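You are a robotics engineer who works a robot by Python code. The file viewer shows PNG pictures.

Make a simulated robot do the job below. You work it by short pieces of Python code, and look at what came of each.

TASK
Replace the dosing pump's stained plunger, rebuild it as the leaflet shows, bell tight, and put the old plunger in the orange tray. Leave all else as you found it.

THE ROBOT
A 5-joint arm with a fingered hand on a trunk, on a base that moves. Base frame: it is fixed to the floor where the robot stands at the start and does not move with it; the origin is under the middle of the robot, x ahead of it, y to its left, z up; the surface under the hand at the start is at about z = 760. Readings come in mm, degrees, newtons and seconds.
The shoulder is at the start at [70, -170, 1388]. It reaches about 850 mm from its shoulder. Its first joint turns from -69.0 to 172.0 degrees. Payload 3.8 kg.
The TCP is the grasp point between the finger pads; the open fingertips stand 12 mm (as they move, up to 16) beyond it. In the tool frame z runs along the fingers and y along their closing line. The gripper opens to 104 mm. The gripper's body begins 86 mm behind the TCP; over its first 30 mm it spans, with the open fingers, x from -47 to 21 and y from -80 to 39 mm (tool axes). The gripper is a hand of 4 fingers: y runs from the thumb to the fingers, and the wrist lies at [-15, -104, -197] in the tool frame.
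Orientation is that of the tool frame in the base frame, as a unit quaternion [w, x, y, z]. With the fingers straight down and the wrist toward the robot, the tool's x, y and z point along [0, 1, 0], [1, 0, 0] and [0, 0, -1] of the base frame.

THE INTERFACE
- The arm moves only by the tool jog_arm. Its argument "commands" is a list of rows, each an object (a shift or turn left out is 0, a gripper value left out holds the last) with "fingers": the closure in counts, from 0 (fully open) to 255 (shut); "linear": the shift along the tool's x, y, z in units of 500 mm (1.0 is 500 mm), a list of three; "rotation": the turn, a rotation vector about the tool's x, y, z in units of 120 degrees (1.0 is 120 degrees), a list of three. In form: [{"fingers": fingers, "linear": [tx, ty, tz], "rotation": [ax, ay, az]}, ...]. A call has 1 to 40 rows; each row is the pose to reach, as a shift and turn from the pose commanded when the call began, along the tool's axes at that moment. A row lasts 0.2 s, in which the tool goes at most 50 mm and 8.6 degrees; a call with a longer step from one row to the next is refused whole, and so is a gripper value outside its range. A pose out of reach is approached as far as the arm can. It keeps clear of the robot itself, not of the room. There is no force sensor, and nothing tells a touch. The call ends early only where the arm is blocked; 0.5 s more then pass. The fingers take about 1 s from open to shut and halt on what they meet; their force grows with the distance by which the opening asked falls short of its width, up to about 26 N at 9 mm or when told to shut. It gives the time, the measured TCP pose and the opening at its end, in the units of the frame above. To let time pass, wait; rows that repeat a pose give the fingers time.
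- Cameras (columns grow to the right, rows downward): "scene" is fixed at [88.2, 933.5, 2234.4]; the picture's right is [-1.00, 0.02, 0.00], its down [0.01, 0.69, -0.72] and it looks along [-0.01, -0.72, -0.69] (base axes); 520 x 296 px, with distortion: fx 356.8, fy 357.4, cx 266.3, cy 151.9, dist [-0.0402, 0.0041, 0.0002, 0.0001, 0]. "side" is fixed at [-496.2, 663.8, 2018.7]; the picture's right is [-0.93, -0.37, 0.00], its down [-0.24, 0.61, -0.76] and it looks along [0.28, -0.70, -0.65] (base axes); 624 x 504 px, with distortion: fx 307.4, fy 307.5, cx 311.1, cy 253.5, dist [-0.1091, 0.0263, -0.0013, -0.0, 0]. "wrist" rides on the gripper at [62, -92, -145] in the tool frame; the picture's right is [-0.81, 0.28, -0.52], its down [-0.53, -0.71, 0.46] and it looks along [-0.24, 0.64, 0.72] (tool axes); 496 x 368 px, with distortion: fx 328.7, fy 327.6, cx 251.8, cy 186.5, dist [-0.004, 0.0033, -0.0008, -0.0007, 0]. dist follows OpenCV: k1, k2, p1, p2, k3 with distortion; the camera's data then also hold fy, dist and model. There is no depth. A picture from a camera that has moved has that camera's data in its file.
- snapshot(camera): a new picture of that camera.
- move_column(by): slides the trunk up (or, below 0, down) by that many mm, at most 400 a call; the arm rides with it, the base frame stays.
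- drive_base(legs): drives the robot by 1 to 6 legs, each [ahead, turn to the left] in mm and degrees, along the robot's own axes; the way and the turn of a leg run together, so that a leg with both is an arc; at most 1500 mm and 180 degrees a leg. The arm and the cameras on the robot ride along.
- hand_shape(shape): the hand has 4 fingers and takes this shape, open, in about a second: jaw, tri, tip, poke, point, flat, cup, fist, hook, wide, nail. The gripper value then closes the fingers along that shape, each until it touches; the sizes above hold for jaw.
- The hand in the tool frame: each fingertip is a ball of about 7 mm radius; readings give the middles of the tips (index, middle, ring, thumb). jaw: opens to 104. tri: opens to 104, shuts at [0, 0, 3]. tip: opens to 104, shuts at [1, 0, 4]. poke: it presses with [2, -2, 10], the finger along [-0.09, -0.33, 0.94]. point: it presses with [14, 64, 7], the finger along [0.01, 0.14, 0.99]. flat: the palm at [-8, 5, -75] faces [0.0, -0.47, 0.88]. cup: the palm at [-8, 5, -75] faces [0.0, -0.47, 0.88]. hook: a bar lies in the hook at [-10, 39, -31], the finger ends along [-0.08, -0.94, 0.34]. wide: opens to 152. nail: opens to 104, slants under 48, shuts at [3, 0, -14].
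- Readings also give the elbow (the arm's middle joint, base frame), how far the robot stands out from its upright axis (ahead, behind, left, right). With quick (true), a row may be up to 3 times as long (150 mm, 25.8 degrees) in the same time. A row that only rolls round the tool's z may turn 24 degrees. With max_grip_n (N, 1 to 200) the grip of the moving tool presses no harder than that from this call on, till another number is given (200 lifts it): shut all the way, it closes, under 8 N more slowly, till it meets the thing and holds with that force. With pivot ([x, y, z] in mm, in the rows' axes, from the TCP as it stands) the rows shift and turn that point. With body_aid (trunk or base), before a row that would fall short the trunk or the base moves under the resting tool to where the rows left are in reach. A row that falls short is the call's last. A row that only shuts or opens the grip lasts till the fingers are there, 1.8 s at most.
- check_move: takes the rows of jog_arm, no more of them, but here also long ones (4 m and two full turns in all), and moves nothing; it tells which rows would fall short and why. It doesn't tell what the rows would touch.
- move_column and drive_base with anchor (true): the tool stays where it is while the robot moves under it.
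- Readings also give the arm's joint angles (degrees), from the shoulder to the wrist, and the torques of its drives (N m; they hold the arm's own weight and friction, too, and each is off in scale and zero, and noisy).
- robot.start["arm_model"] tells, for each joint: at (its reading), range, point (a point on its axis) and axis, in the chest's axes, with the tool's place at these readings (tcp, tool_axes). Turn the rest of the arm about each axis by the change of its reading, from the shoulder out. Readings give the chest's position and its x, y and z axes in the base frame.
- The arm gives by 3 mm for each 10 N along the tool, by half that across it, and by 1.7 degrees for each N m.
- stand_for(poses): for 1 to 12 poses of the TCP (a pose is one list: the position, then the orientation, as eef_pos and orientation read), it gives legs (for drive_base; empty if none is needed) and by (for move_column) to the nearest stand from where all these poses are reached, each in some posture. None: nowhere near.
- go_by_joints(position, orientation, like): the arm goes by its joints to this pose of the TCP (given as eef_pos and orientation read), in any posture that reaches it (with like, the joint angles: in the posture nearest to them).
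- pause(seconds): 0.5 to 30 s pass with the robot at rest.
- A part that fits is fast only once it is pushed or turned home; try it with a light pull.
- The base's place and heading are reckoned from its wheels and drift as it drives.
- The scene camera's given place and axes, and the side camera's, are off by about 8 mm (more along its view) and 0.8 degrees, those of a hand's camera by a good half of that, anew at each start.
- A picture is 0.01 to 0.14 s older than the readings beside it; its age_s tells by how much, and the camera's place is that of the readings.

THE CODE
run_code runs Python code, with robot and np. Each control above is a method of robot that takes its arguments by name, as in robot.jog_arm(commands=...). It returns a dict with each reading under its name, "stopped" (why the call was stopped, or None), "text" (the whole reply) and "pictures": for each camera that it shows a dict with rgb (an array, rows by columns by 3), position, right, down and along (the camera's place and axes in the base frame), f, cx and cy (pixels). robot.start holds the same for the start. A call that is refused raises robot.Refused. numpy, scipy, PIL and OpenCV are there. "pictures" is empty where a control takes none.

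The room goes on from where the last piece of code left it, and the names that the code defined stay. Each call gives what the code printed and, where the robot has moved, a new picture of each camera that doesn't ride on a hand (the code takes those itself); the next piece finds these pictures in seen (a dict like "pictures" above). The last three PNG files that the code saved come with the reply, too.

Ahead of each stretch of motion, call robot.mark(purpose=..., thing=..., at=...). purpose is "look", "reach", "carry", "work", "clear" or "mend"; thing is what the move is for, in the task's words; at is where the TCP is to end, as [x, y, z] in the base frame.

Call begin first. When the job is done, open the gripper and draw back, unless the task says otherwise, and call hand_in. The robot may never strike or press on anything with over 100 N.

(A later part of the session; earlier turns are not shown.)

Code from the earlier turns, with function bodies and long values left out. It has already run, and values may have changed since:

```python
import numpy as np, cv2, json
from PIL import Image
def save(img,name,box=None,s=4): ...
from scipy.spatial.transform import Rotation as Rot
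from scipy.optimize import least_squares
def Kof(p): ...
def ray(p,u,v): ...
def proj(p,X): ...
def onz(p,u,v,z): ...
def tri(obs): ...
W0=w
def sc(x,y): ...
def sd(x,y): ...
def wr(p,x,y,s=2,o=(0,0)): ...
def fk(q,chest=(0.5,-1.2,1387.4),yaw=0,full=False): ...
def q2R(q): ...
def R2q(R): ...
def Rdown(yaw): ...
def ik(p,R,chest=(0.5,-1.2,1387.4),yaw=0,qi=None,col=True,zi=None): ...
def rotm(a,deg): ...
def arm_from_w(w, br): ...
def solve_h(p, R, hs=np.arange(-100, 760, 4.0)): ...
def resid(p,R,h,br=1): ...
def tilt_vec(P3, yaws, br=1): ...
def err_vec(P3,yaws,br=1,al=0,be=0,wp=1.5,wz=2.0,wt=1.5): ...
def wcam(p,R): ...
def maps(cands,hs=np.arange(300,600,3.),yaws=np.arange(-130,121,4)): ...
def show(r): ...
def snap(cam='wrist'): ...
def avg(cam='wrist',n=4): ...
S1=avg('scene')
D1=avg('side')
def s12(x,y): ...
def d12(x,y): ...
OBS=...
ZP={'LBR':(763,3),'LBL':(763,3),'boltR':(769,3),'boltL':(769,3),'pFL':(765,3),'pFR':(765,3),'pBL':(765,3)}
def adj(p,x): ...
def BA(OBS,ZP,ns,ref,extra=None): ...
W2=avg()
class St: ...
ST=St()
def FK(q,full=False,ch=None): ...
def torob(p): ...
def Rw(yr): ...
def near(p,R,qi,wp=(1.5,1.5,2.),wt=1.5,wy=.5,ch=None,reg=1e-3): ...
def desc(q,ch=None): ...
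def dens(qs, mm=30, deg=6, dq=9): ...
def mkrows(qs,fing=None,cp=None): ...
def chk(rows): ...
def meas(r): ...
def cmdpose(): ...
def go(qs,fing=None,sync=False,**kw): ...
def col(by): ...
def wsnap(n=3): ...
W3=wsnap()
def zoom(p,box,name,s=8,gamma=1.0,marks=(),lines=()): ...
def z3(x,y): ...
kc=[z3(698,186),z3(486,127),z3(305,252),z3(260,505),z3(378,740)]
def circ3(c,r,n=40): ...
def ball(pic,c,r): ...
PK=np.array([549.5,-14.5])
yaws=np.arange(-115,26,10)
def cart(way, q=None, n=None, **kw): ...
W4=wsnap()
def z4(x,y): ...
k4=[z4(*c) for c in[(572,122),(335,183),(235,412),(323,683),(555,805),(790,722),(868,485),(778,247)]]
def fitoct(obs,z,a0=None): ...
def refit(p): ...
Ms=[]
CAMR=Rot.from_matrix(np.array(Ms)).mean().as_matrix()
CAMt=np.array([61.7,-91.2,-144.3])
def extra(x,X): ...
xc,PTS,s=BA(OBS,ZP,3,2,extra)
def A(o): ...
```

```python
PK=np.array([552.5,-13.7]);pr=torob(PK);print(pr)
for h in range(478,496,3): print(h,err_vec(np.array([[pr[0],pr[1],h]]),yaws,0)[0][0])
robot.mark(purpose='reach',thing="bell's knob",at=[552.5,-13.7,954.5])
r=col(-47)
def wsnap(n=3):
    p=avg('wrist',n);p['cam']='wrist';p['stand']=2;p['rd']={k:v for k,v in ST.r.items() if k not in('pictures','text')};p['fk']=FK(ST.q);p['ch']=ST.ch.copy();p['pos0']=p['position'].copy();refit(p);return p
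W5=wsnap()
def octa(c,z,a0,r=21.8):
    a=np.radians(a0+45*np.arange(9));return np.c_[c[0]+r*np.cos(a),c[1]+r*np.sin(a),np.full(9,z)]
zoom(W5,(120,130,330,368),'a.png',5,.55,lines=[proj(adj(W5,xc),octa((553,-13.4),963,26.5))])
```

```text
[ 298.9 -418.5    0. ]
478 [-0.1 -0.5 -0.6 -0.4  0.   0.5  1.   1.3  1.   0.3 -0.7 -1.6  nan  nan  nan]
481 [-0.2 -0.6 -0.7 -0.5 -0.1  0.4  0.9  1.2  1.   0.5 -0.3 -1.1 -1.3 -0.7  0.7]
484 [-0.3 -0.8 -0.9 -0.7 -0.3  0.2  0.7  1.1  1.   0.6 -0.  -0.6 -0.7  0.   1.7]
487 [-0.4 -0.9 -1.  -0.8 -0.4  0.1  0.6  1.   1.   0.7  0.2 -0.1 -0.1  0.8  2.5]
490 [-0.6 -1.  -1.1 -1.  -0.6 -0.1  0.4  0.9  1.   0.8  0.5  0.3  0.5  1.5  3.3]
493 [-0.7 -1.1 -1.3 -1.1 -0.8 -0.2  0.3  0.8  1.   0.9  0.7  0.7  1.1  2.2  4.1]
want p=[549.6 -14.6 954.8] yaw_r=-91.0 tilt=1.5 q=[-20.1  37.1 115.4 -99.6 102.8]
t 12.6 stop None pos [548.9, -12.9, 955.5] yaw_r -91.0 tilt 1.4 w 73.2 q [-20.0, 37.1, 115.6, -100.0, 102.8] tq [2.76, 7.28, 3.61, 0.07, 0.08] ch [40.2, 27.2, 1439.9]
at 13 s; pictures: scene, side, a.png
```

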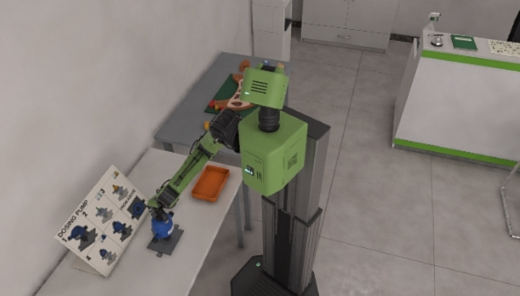

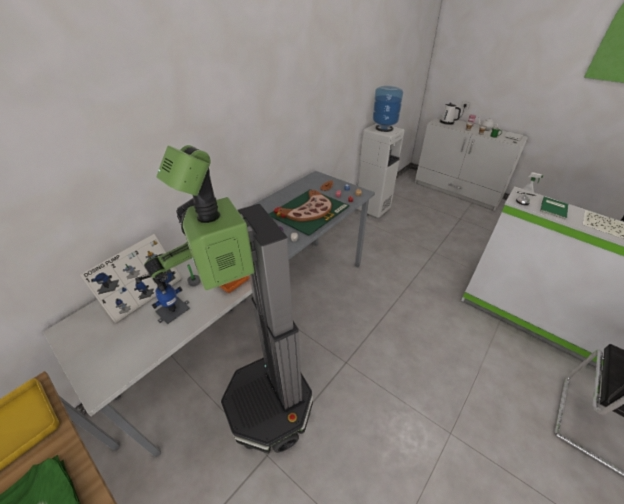

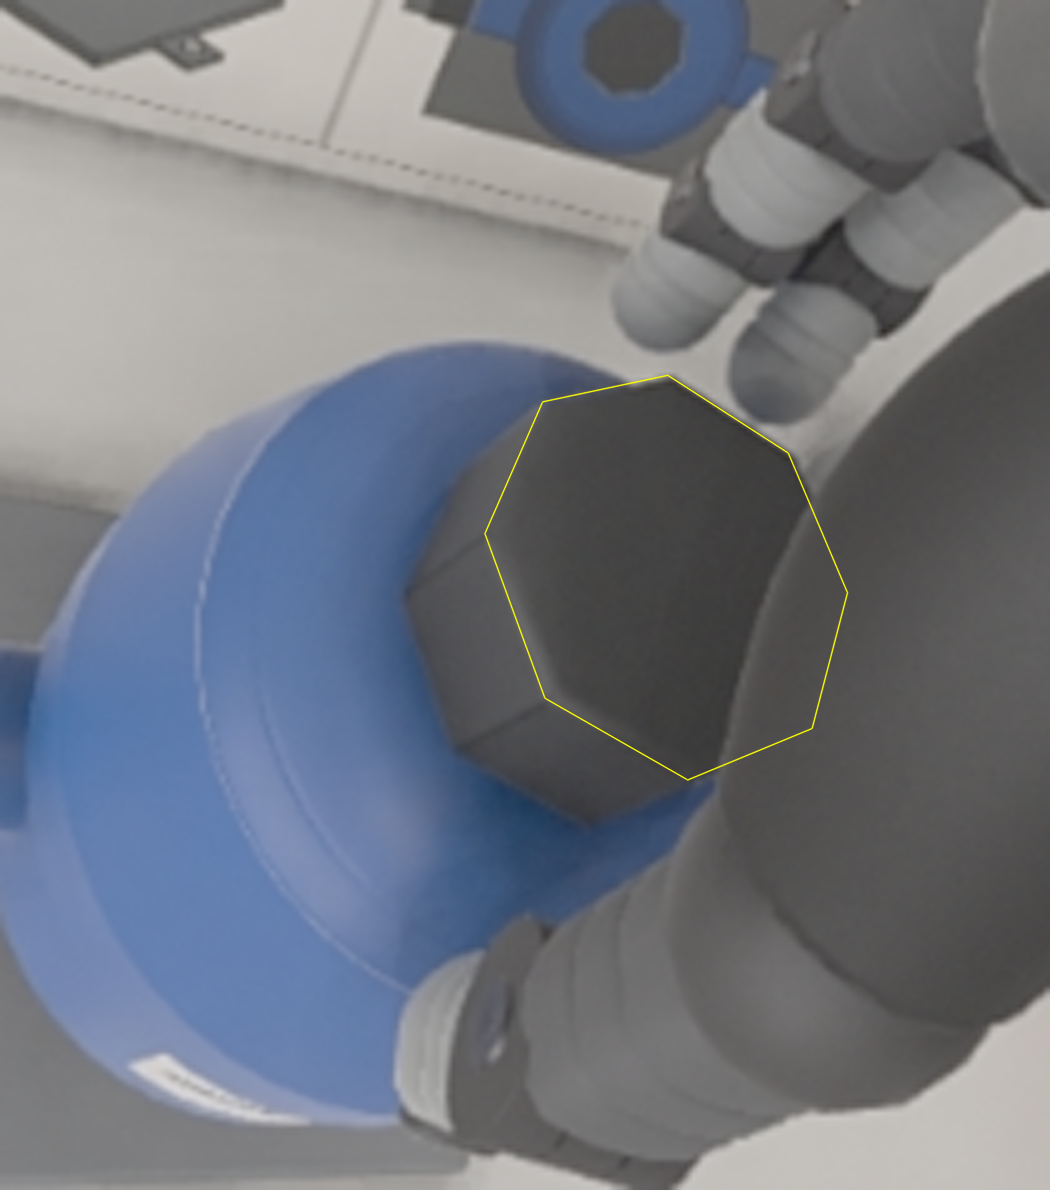

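```python
PK=np.array([552.8,-13.5])
q1=near(np.r_[PK,955],Rw(-91),ST.q)
r=go([q1],100)
r=go([q1],255);print(r['fingertips'])
W6=wsnap()
robot.mark(purpose='work',thing='bell (unscrew)',at=[552.8,-13.5,956])
st=dens(cart([(np.r_[PK,956],21)]),deg=6)
for q in st[::3]+st[-1:]:print(desc(q))
r=go(st,255);print(r['fingertips'])
W7=wsnap()
zoom(W6,(120,130,330,368),'a.png',4,.55,lines=[proj(adj(W6,xc),octa(PK,963,26.5))])
zoom(W7,(60,130,330,368),'b.png',4,.55,lines=[proj(adj(W7,xc),octa(PK,963,26.5+112))])
```

```text
want p=[552.9 -13.6 955.2] yaw_r=-91.0 tilt=1.3 q=[-19.6  37.2 114.9 -99.6 102.5]
t 13.3 stop None pos [554.0, -12.4, 954.7] yaw_r -91.0 tilt 1.3 w 55.9 q [-19.4, 37.1, 114.8, -99.8, 102.4] tq [2.8, 8.46, 4.04, 0.03, 0.18] ch [40.5, 27.3, 1439.9]
want p=[552.9 -13.6 955.2] yaw_r=-91.0 tilt=1.3 q=[-19.6  37.2 114.9 -99.6 102.5]
t 14.7 stop None pos [554.9, -15.0, 955.7] yaw_r -91.0 tilt 1.1 w 38.4 q [-19.5, 37.4, 114.9, -99.9, 102.5] tq [1.81, 6.39, 4.26, 0.15, 0.06] ch [40.8, 25.6, 1439.7]
[[8.6, 22.2, 5.6], [-8.9, 25.9, 5.3], [-24.6, -7.2, -56.4], [-0.4, -31.8, 2.5]]
p=[553.  -13.7 955.3] yaw_r=-87.7 tilt=1.2 q=[-20.9  37.9 115.6 -97.4 100.8]
p=[552.9 -13.6 955.3] yaw_r=-70.1 tilt=0.2 q=[-27.9  42.6 118.2 -84.5  92.7]
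p=[552.9 -13.6 955.3] yaw_r=-52.4 tilt=1.2 q=[-35.5  49.3 119.1 -69.3  87.1]
p=[552.9 -13.7 955.6] yaw_r=-34.7 tilt=1.6 q=[-43.4  58.6 117.7 -52.1  84.7]
p=[552.8 -13.6 955.8] yaw_r=-17.0 tilt=0.3 q=[-49.9  68.7 114.2 -35.1  82. ]
p=[552.9 -13.3 955.4] yaw_r=0.7 tilt=0.7 q=[-53.8  75.9 109.4 -19.   75.3]
p=[552.6 -13.8 956.9] yaw_r=18.3 tilt=0.9 q=[-55.6  79.6 103.8  -2.8  64.5]
p=[552.5 -14.  957.5] yaw_r=21.0 tilt=1.3 q=[-55.8  80.  103.1  -0.7  62.6]
want p=[552.5 -14.  957.5] yaw_r=21.0 tilt=1.3 q=[-55.8  80.  103.1  -0.7  62.6]
t 19.1 stop None pos [552.5, -12.2, 957.1] yaw_r 20.8 tilt 1.1 w 30.7 q [-55.8, 80.5, 103.3, -1.2, 63.1] tq [-0.07, 6.54, 1.74, 0.83, 0.28] ch [41.2, 28.1, 1440.1]
[[8.6, 23.2, 4.0], [-8.8, 22.6, 3.7], [-25.2, -4.0, -65.9], [2.2, -28.0, 3.2]]
at 19 s; pictures: scene, side, a.png, b.png
```

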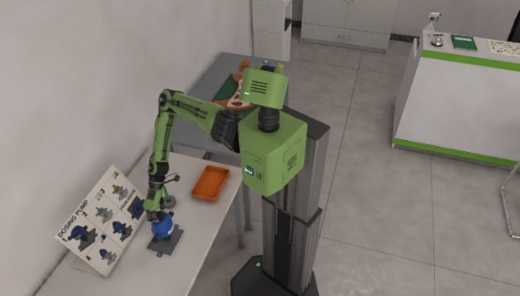

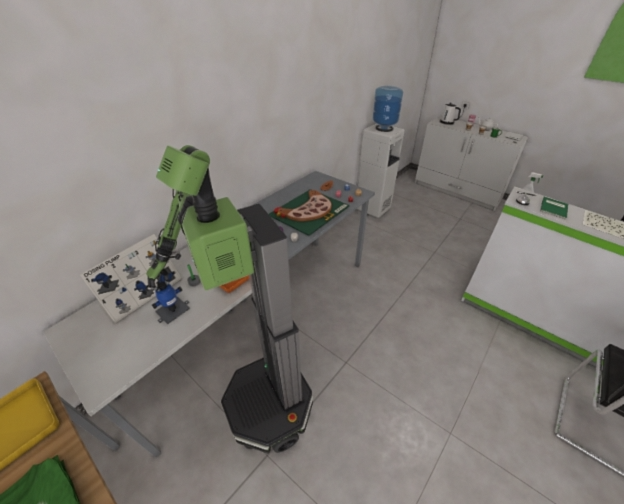

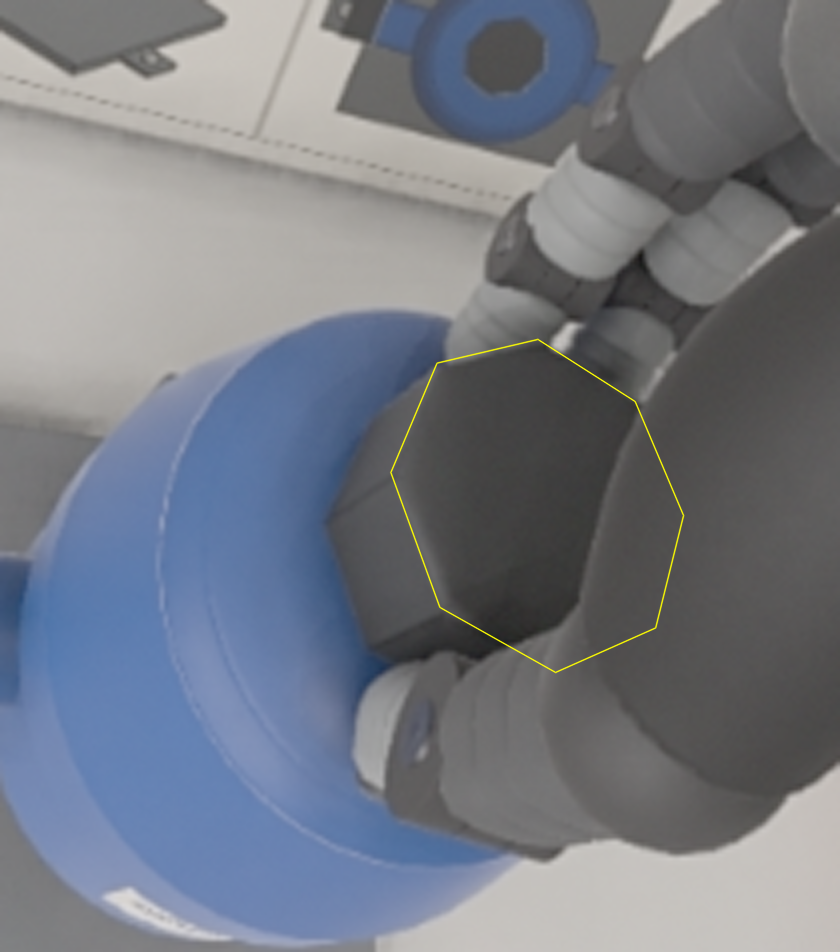

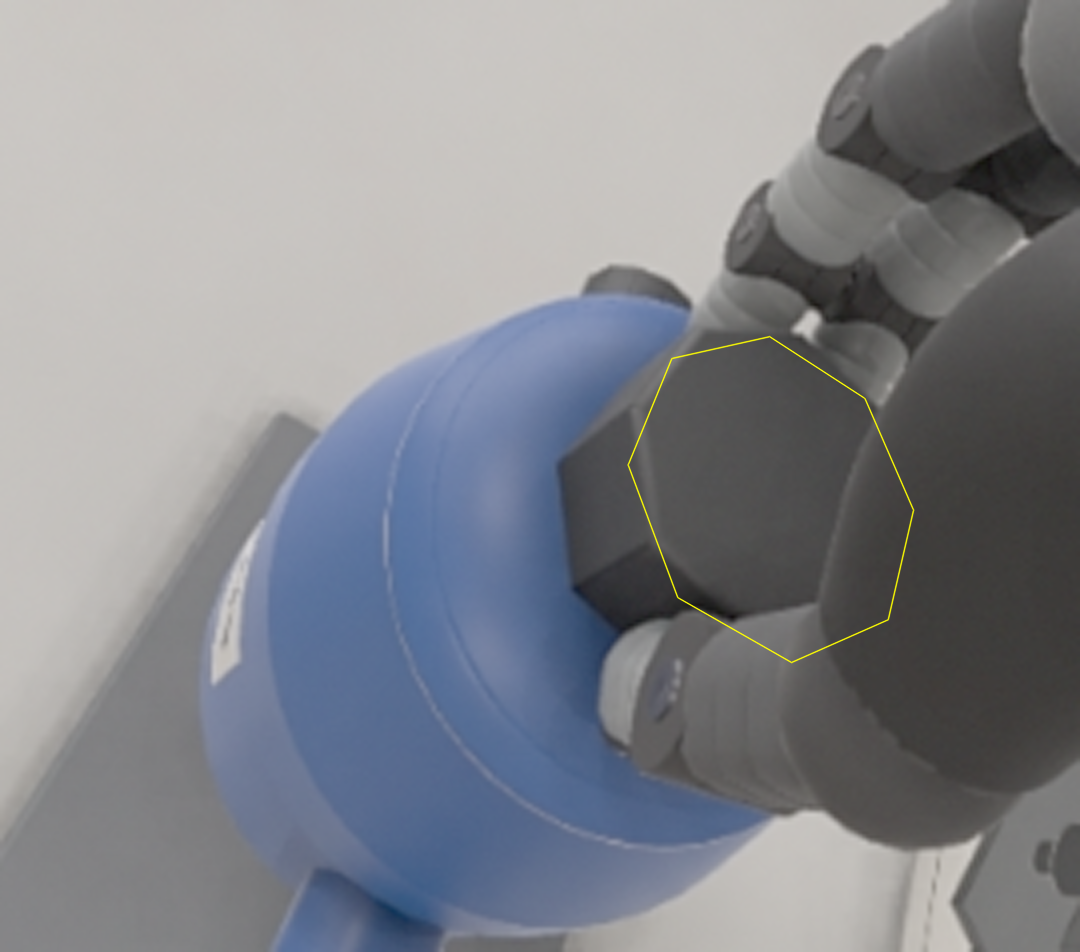

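```python
zoom(W7,(185,195,285,300),'a.png',10,.42)
def topview(p,z,name=None,rad=55,s=8,c=None,gamma=.5):
    c=PK if c is None else c
    u,v=np.meshgrid(np.arange(-rad,rad,1/s),np.arange(rad,-rad,-1/s))
    X=np.c_[c[0]+u.ravel(),c[1]+v.ravel(),np.full(u.size,z)]
    m=proj(adj(p,xc),X).reshape(u.shape+(2,)).astype(np.float32)
    im=cv2.remap(p['rgb'],m[...,0],m[...,1],cv2.INTER_CUBIC);im=((im/255.)**gamma*255).astype(np.uint8)
    cv2.drawMarker(im,(int(rad*s),int(rad*s)),(255,0,0),cv2.MARKER_CROSS,14,1)
    if name: Image.fromarray(im).save(name)
    return im
Image.fromarray(np.vstack([np.hstack([topview(W,963,rad=30) for W in(W3,W6,W7)]),np.hstack([topview(W,941,rad=30) for W in(W3,W6,W7)])])).save('b.png')
```

```text
at 19 s; pictures: a.png, b.png
```

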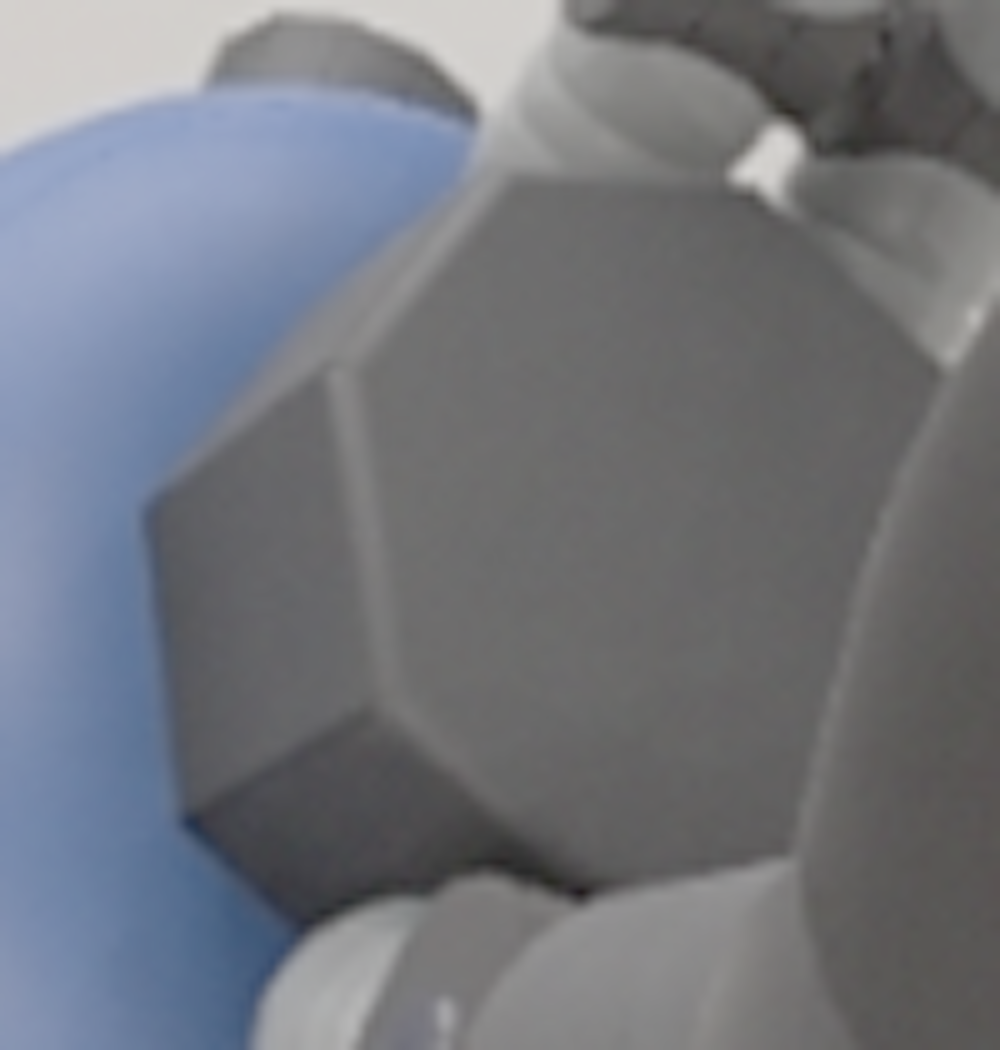

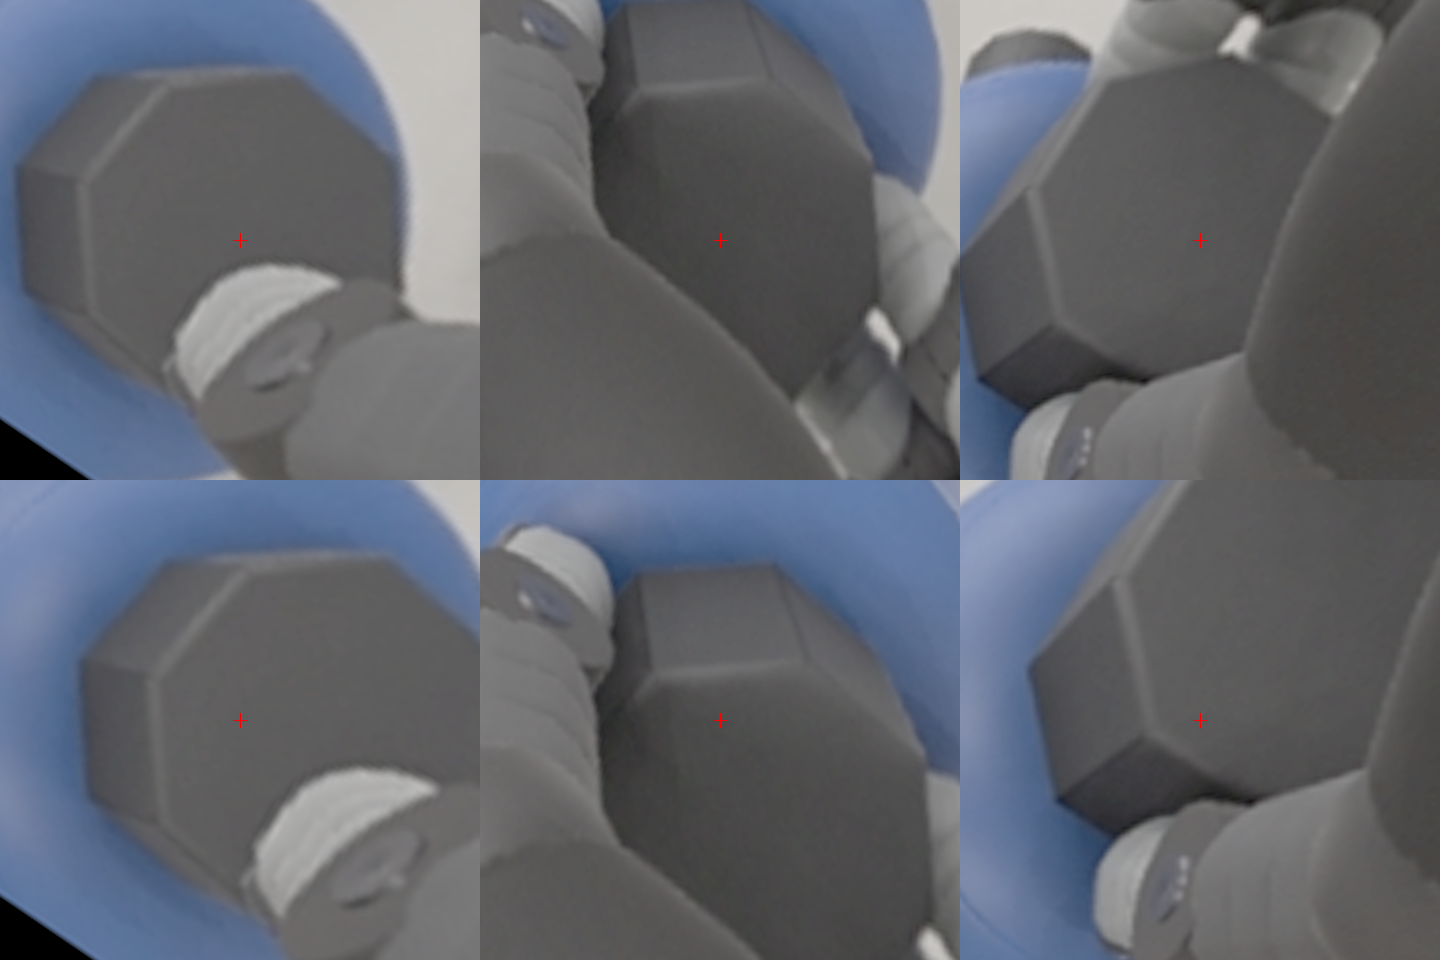

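```python
def back(y,z,f=85):
    pth=dens(cart([(np.r_[PK,z],y)]),deg=8)
    qs=[ST.q]+pth+[pth[-1]];return qs,[f]*(len(qs)-1)+[255]
qs,fs=back(-113.5,956.5)
robot.mark(purpose='work',thing='bell (unscrew)',at=[552.8,-13.5,958])
r=go(qs,fs);print(r['fingertips'])
W8=wsnap()
st=dens(cart([(np.r_[PK,958],21)]),deg=7)
r=go(st,255);print(r['fingertips'])
W9=wsnap()
Image.fromarray(np.vstack([np.hstack([topview(W,963,rad=30) for W in(W7,W8,W9)]),np.hstack([topview(W,941,rad=30) for W in(W7,W8,W9)])])).save('b.png')
Image.fromarray(np.hstack([cv2.resize(W['rgb'][130:,40:300],None,fx=3,fy=3,interpolation=cv2.INTER_CUBIC) for W in(W7,W9)])).save('a.png')
```

```text
want p=[552.8 -13.6 956.6] yaw_r=-113.5 tilt=0.6 q=[ -11.2   33.   109.1 -113.5  115.5]
t 26.6 stop None pos [551.6, -13.2, 958.2] yaw_r -113.4 tilt 0.6 w 32.6 q [-11.1, 33.0, 109.3, -113.8, 115.3] tq [4.39, 6.87, 3.78, -0.12, 0.03] ch [41.0, 26.5, 1440.5]
[[9.5, 24.1, 3.9], [-9.1, 23.7, 4.1], [-24.7, -7.1, -63.2], [0.8, -27.5, 3.4]]
want p=[552.7 -13.7 958.7] yaw_r=21.0 tilt=0.6 q=[-56.2  81.1 103.2  -0.7  63.8]
t 31.2 stop None pos [549.9, -11.4, 958.8] yaw_r 21.0 tilt 0.6 w 31.1 q [-56.4, 81.3, 103.6, -1.0, 63.8] tq [2.6, 7.09, -0.25, -0.24, 0.0] ch [39.4, 27.6, 1440.3]
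[[9.7, 23.2, 4.4], [-9.1, 23.7, 4.1], [-25.5, -3.8, -66.3], [-1.5, -27.0, 3.3]]
at 31 s; pictures: scene, side, b.png, a.png
```

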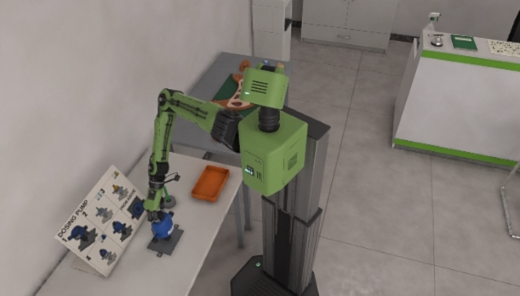

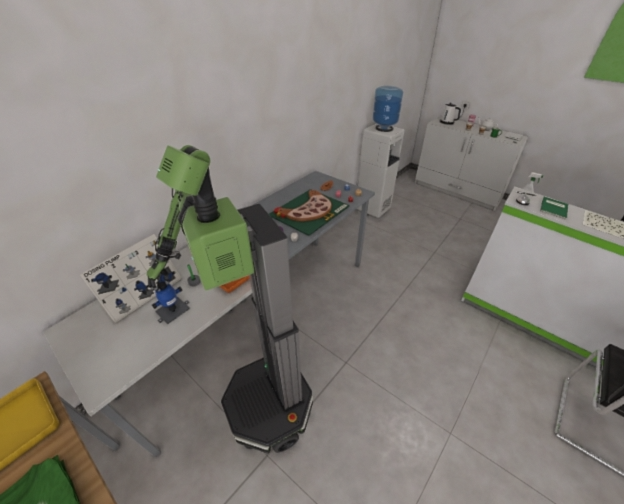

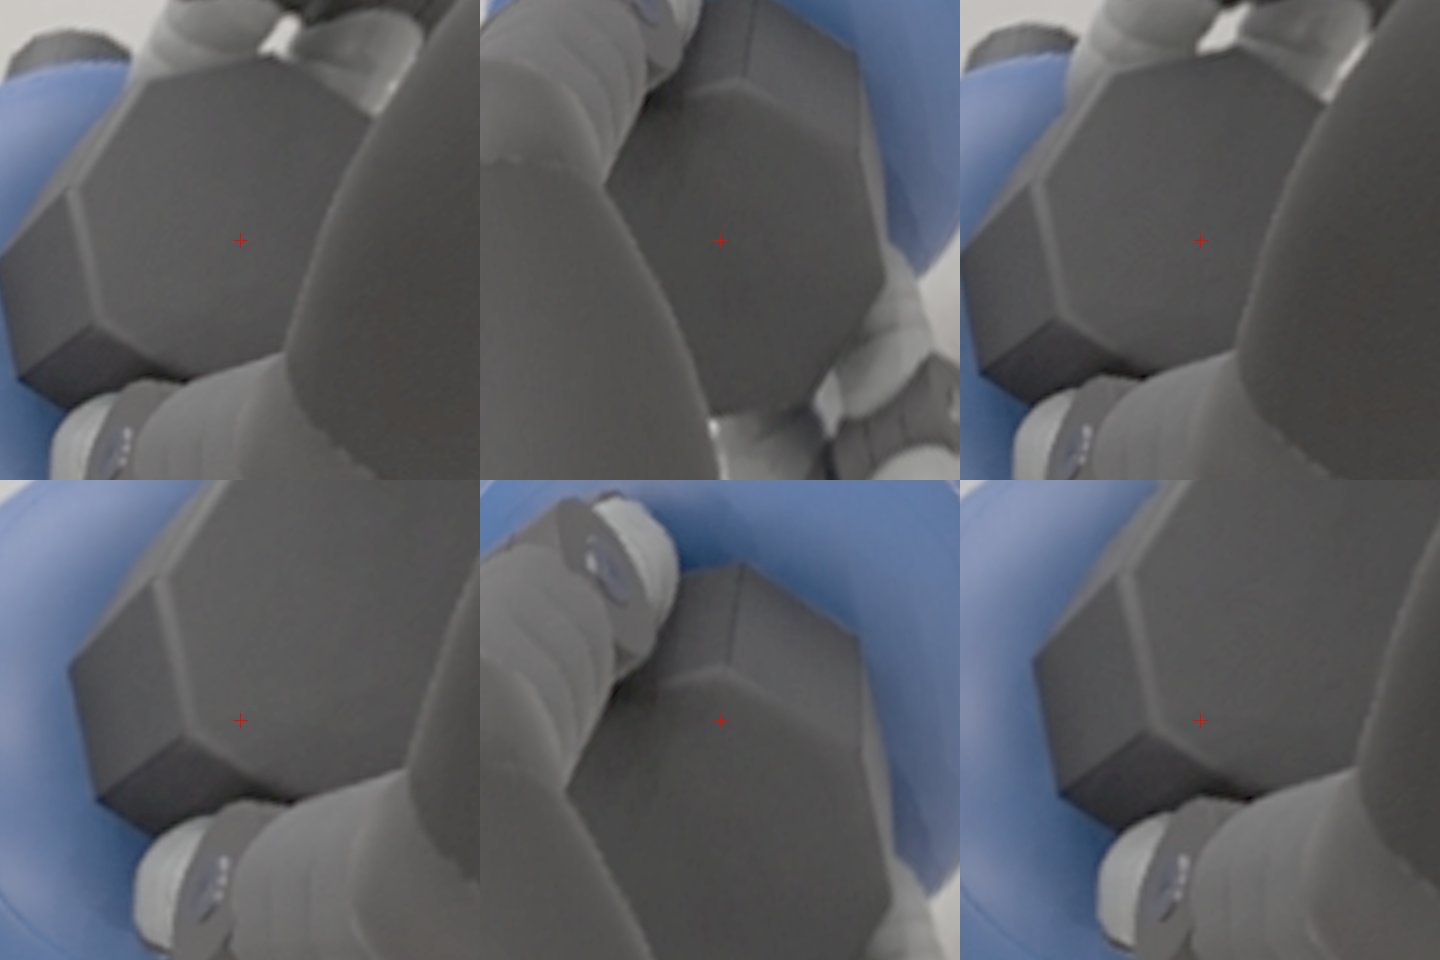

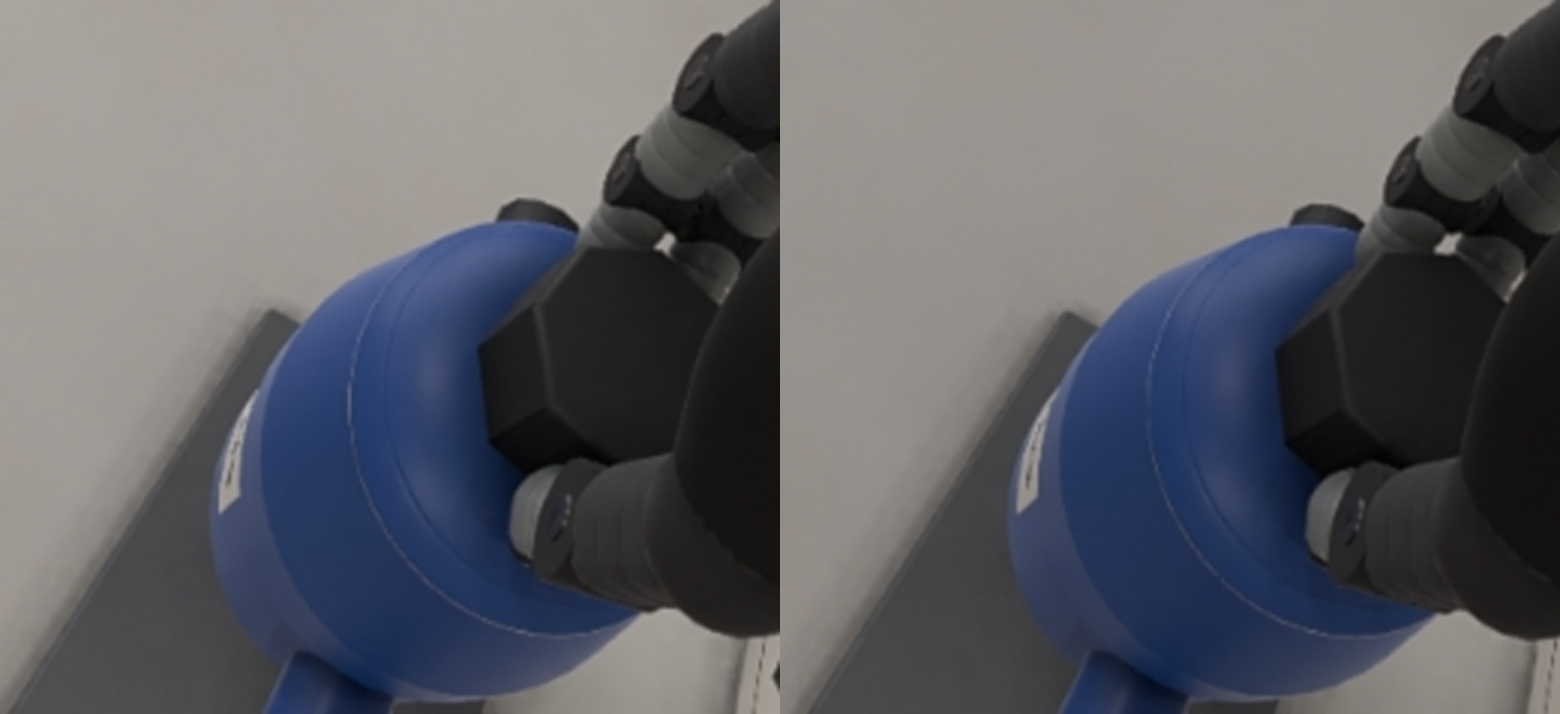

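```python
D2=avg('side',8);S2=avg('scene',8)
def crop(p,box,s,g=.7):
    im=p['rgb'][box[1]:box[3],box[0]:box[2]].astype(np.float32)/255
    return (np.clip(cv2.resize(im,None,fx=s,fy=s,interpolation=cv2.INTER_CUBIC),0,1)**g*255).astype(np.uint8)
Image.fromarray(np.vstack([np.hstack([crop(p,(145,272,195,322),12) for p in(D1,D2)]),np.hstack([crop(p,(138,203,188,253),12) for p in(S1,S2)])])).save('a.png')
# cylinder unwrap of the front of the pump at r=46
def unwrap(p,r=46,z0=850,z1=935,a0=90,a1=270,s=8):
    a,z=np.meshgrid(np.radians(np.arange(a0,a1,.125)),np.arange(z1,z0,-1/s*2))
    X=np.c_[PK[0]+r*np.cos(a).ravel(),PK[1]+r*np.sin(a).ravel(),z.ravel()]
    m=proj(adj(p,xc),X).reshape(a.shape+(2,)).astype(np.float32)
    im=cv2.remap(p['rgb'],m[...,0],m[...,1],cv2.INTER_CUBIC);return ((im/255.)**.5*255).astype(np.uint8)
Image.fromarray(np.hstack([crop(W,(95,230,175,368),6,.55) for W in(W7,W9)]+[crop(W,(120,230,200,368),6,.55) for W in(W6,W8)])).save('b.png')
```

```text
at 31 s; pictures: a.png, b.png
```

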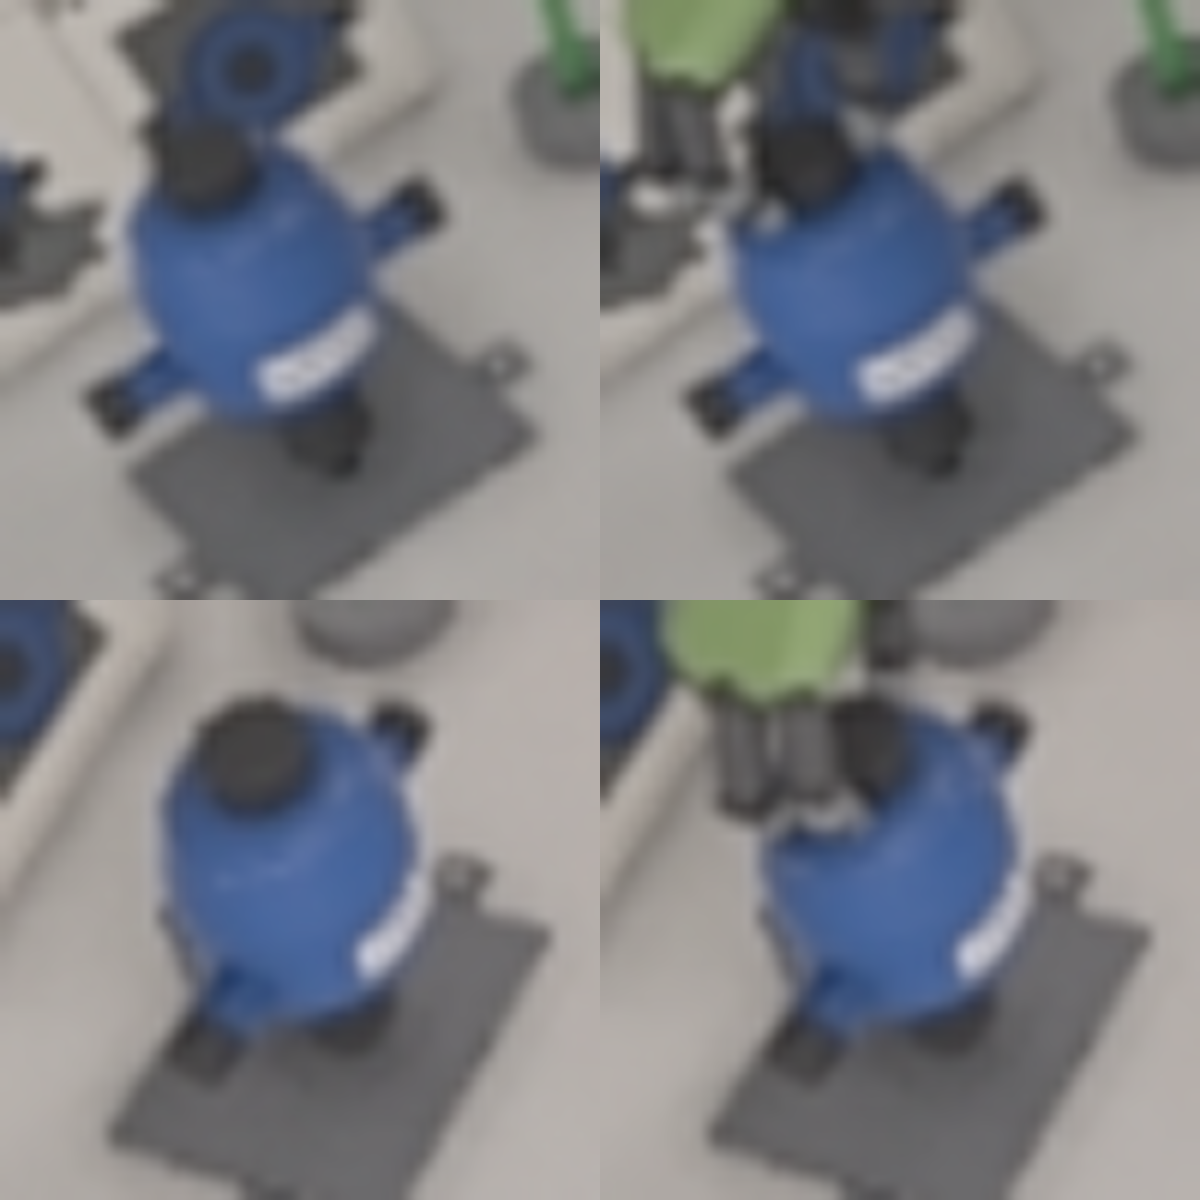

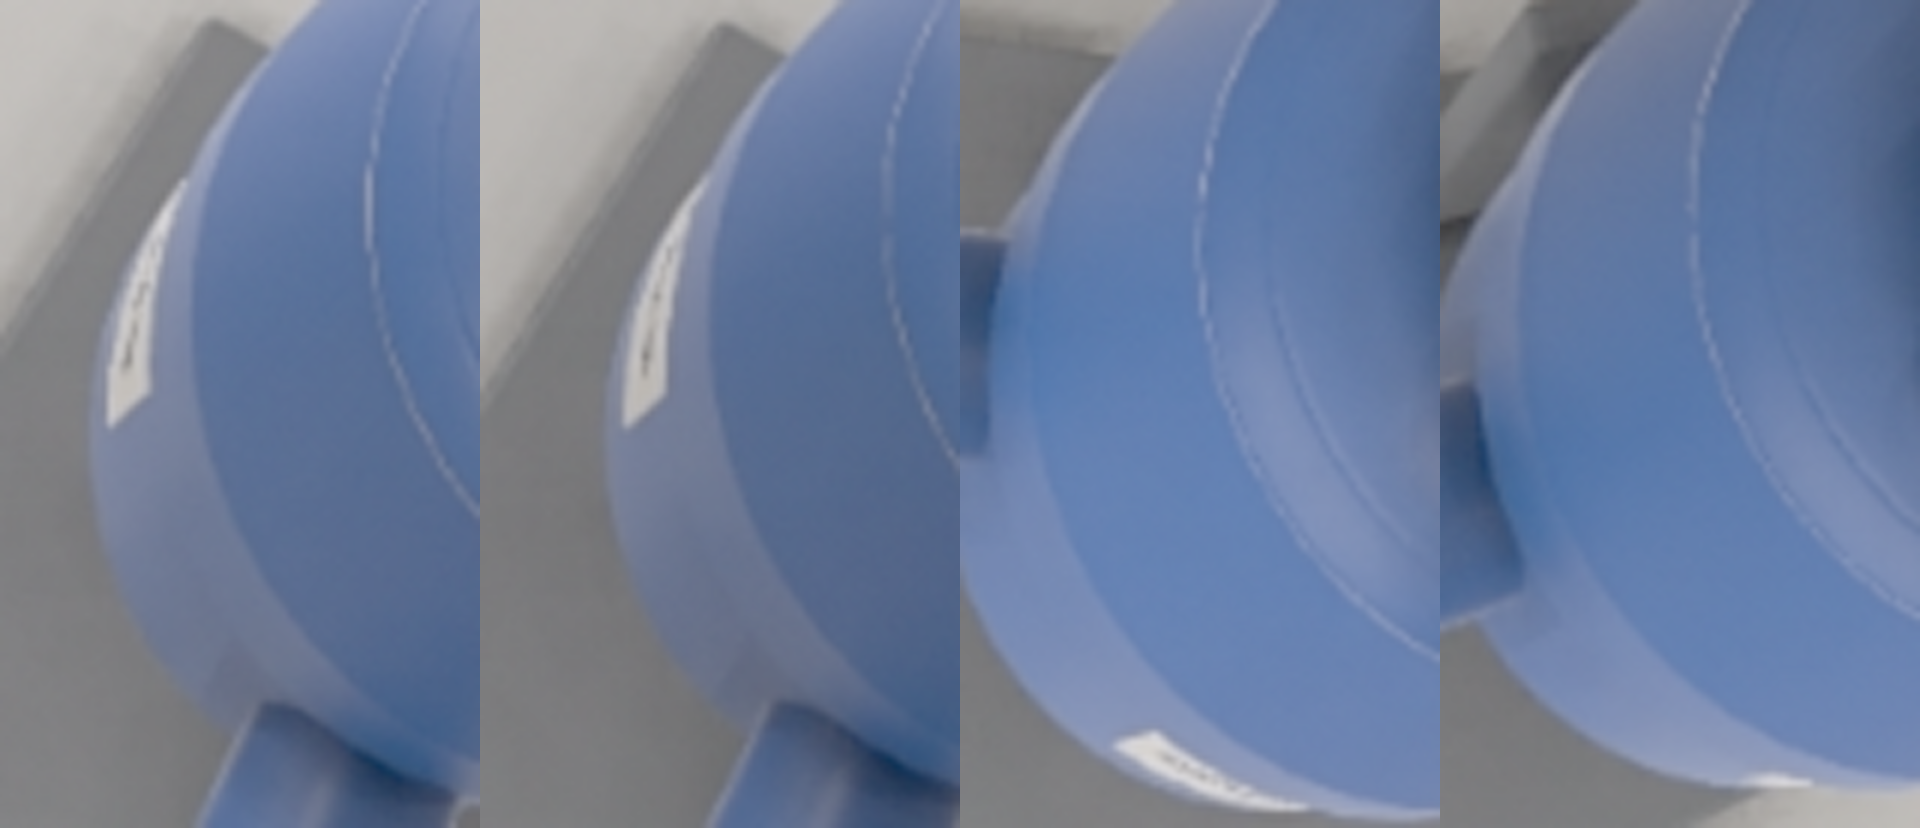

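```python
robot.mark(purpose='work',thing='bell (light pull)',at=[552.8,-13.5,965])
r=col(6);print(r['fingertips'])
W10=wsnap()
Image.fromarray(np.hstack([cv2.resize(W['rgb'][130:,40:300],None,fx=3,fy=3,interpolation=cv2.INTER_CUBIC) for W in(W9,W10)])).save('a.png')
```

```text
want p=[552.7 -13.7 964.7] yaw_r=21.0 tilt=0.6 q=[-56.2  81.1 103.2  -0.7  63.8]
t 32.1 stop None pos [551.3, -15.9, 960.5] yaw_r 21.2 tilt 0.4 w 29.5 q [-56.5, 80.6, 103.3, -0.8, 63.0] tq [5.06, 10.51, 0.47, 0.26, 0.2] ch [44.6, 28.1, 1446.1]
[[10.3, 24.7, 3.9], [-9.9, 26.2, 4.9], [-25.5, -3.8, -66.3], [0.8, -24.8, 2.6]]
at 32 s; pictures: scene, side, a.png
```

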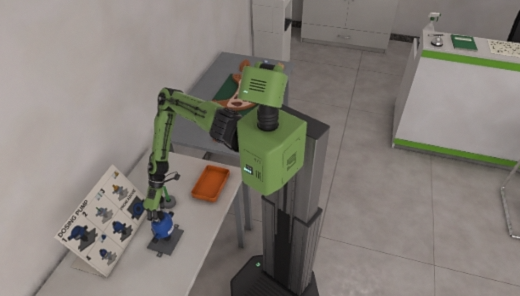

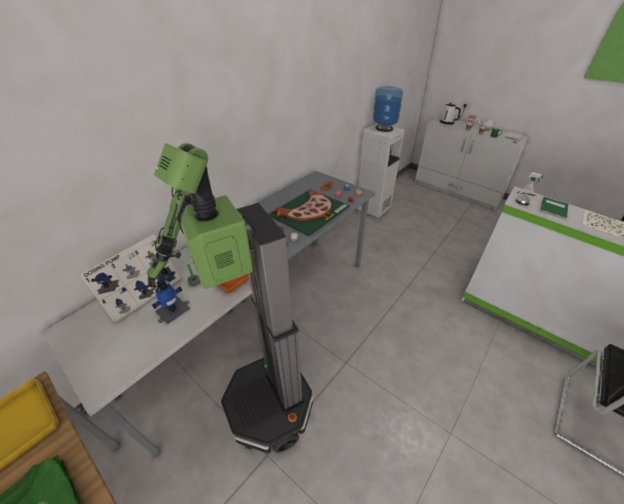

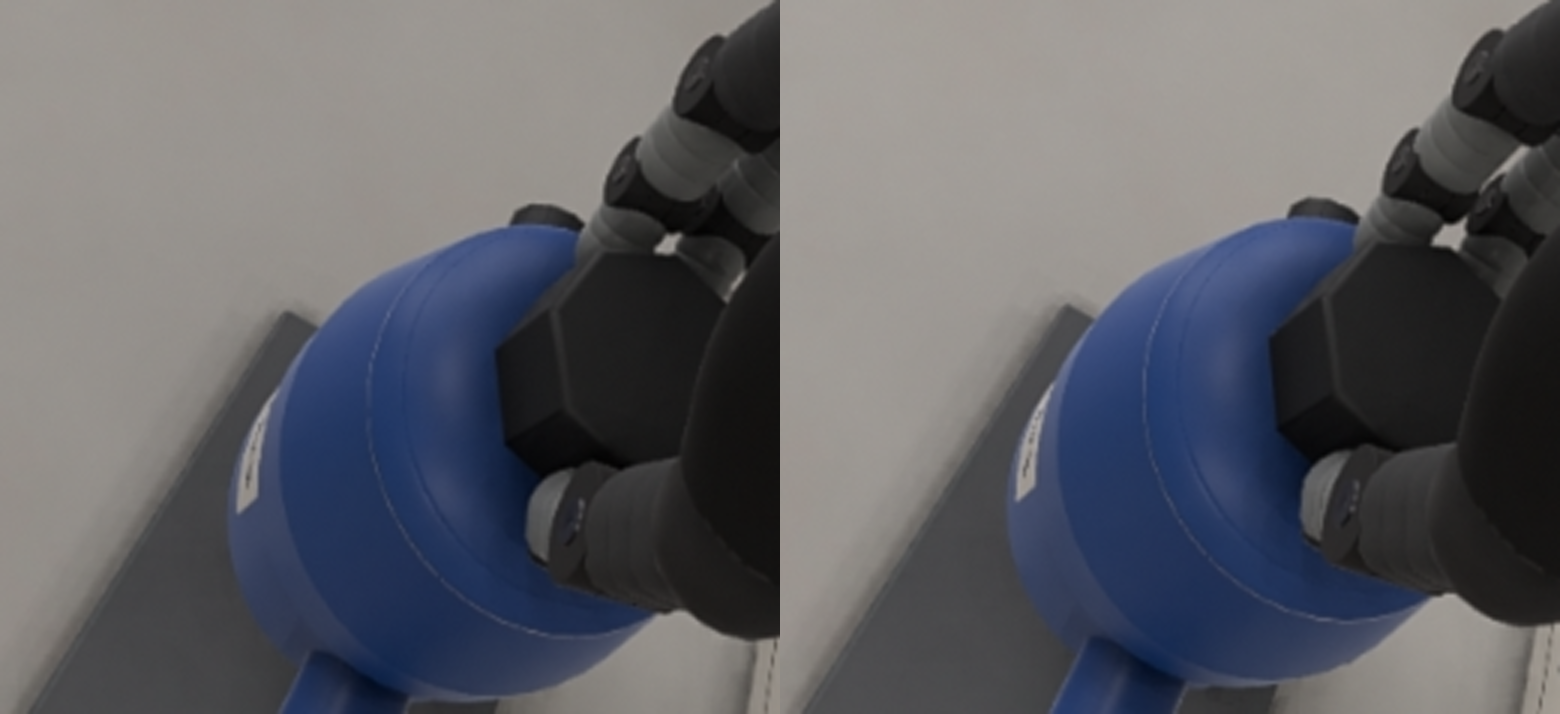

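```python
robot.mark(purpose='work',thing='bell (unscrew)',at=[552.8,-13.5,962])
qs,fs=back(-113.5,958)
r=go(qs,fs);print(r['fingertips'])
W11=wsnap()
r=go(dens(cart([(np.r_[PK,959],-46)]),deg=7),255);print(r['fingertips'])
W12=wsnap()
r=go(dens(cart([(np.r_[PK,960],0),(np.r_[PK,963],21)]),deg=7),255);print(r['fingertips'])
W13=wsnap()
Image.fromarray(np.hstack([topview(W,964,rad=30) for W in(W11,W12,W13)])).save('b.png')
Image.fromarray(np.hstack([cv2.resize(W['rgb'][130:,40:300],None,fx=3,fy=3,interpolation=cv2.INTER_CUBIC) for W in(W9,W13)])).save('a.png')
```

```text
want p=[552.8 -13.6 958.1] yaw_r=-113.5 tilt=0.9 q=[ -11.3   32.7  108.4 -112.6  115.5]
t 39.0 stop None pos [554.6, -16.5, 958.6] yaw_r -113.5 tilt 0.8 w 35.0 q [-11.2, 32.9, 108.4, -112.9, 115.4] tq [4.4, 5.96, 3.66, 0.19, 0.08] ch [40.5, 26.9, 1447.0]
[[8.9, 22.6, 5.6], [-9.7, 24.8, 4.9], [-25.2, -6.8, -55.3], [-0.2, -31.0, 3.0]]
want p=[552.7 -13.5 958.9] yaw_r=-46.0 tilt=1.3 q=[-38.1  51.7 118.4 -63.1  85.3]
t 41.7 stop None pos [552.6, -13.4, 959.1] yaw_r -46.0 tilt 1.2 w 28.9 q [-38.4, 52.1, 118.7, -63.0, 85.7] tq [-2.8, 6.95, 3.1, -0.11, 0.03] ch [41.6, 27.9, 1446.5]
[[9.6, 23.4, 4.4], [-9.7, 23.9, 3.8], [-25.8, -3.8, -64.6], [0.7, -26.6, 2.9]]
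want p=[552.6 -13.9 964.1] yaw_r=21.0 tilt=1.0 q=[-56.   80.6 103.1  -0.7  63.2]
t 44.3 stop None pos [553.0, -12.7, 961.3] yaw_r 20.9 tilt 0.8 w 28.7 q [-56.1, 79.9, 103.2, -0.6, 62.7] tq [2.88, 8.44, -0.09, 0.22, 0.06] ch [42.7, 28.1, 1446.9]
[[9.6, 24.3, 5.1], [-9.5, 24.0, 4.6], [-25.8, -3.8, -64.6], [1.5, -25.4, 2.2]]
at 44 s; pictures: scene, side, b.png, a.png
```

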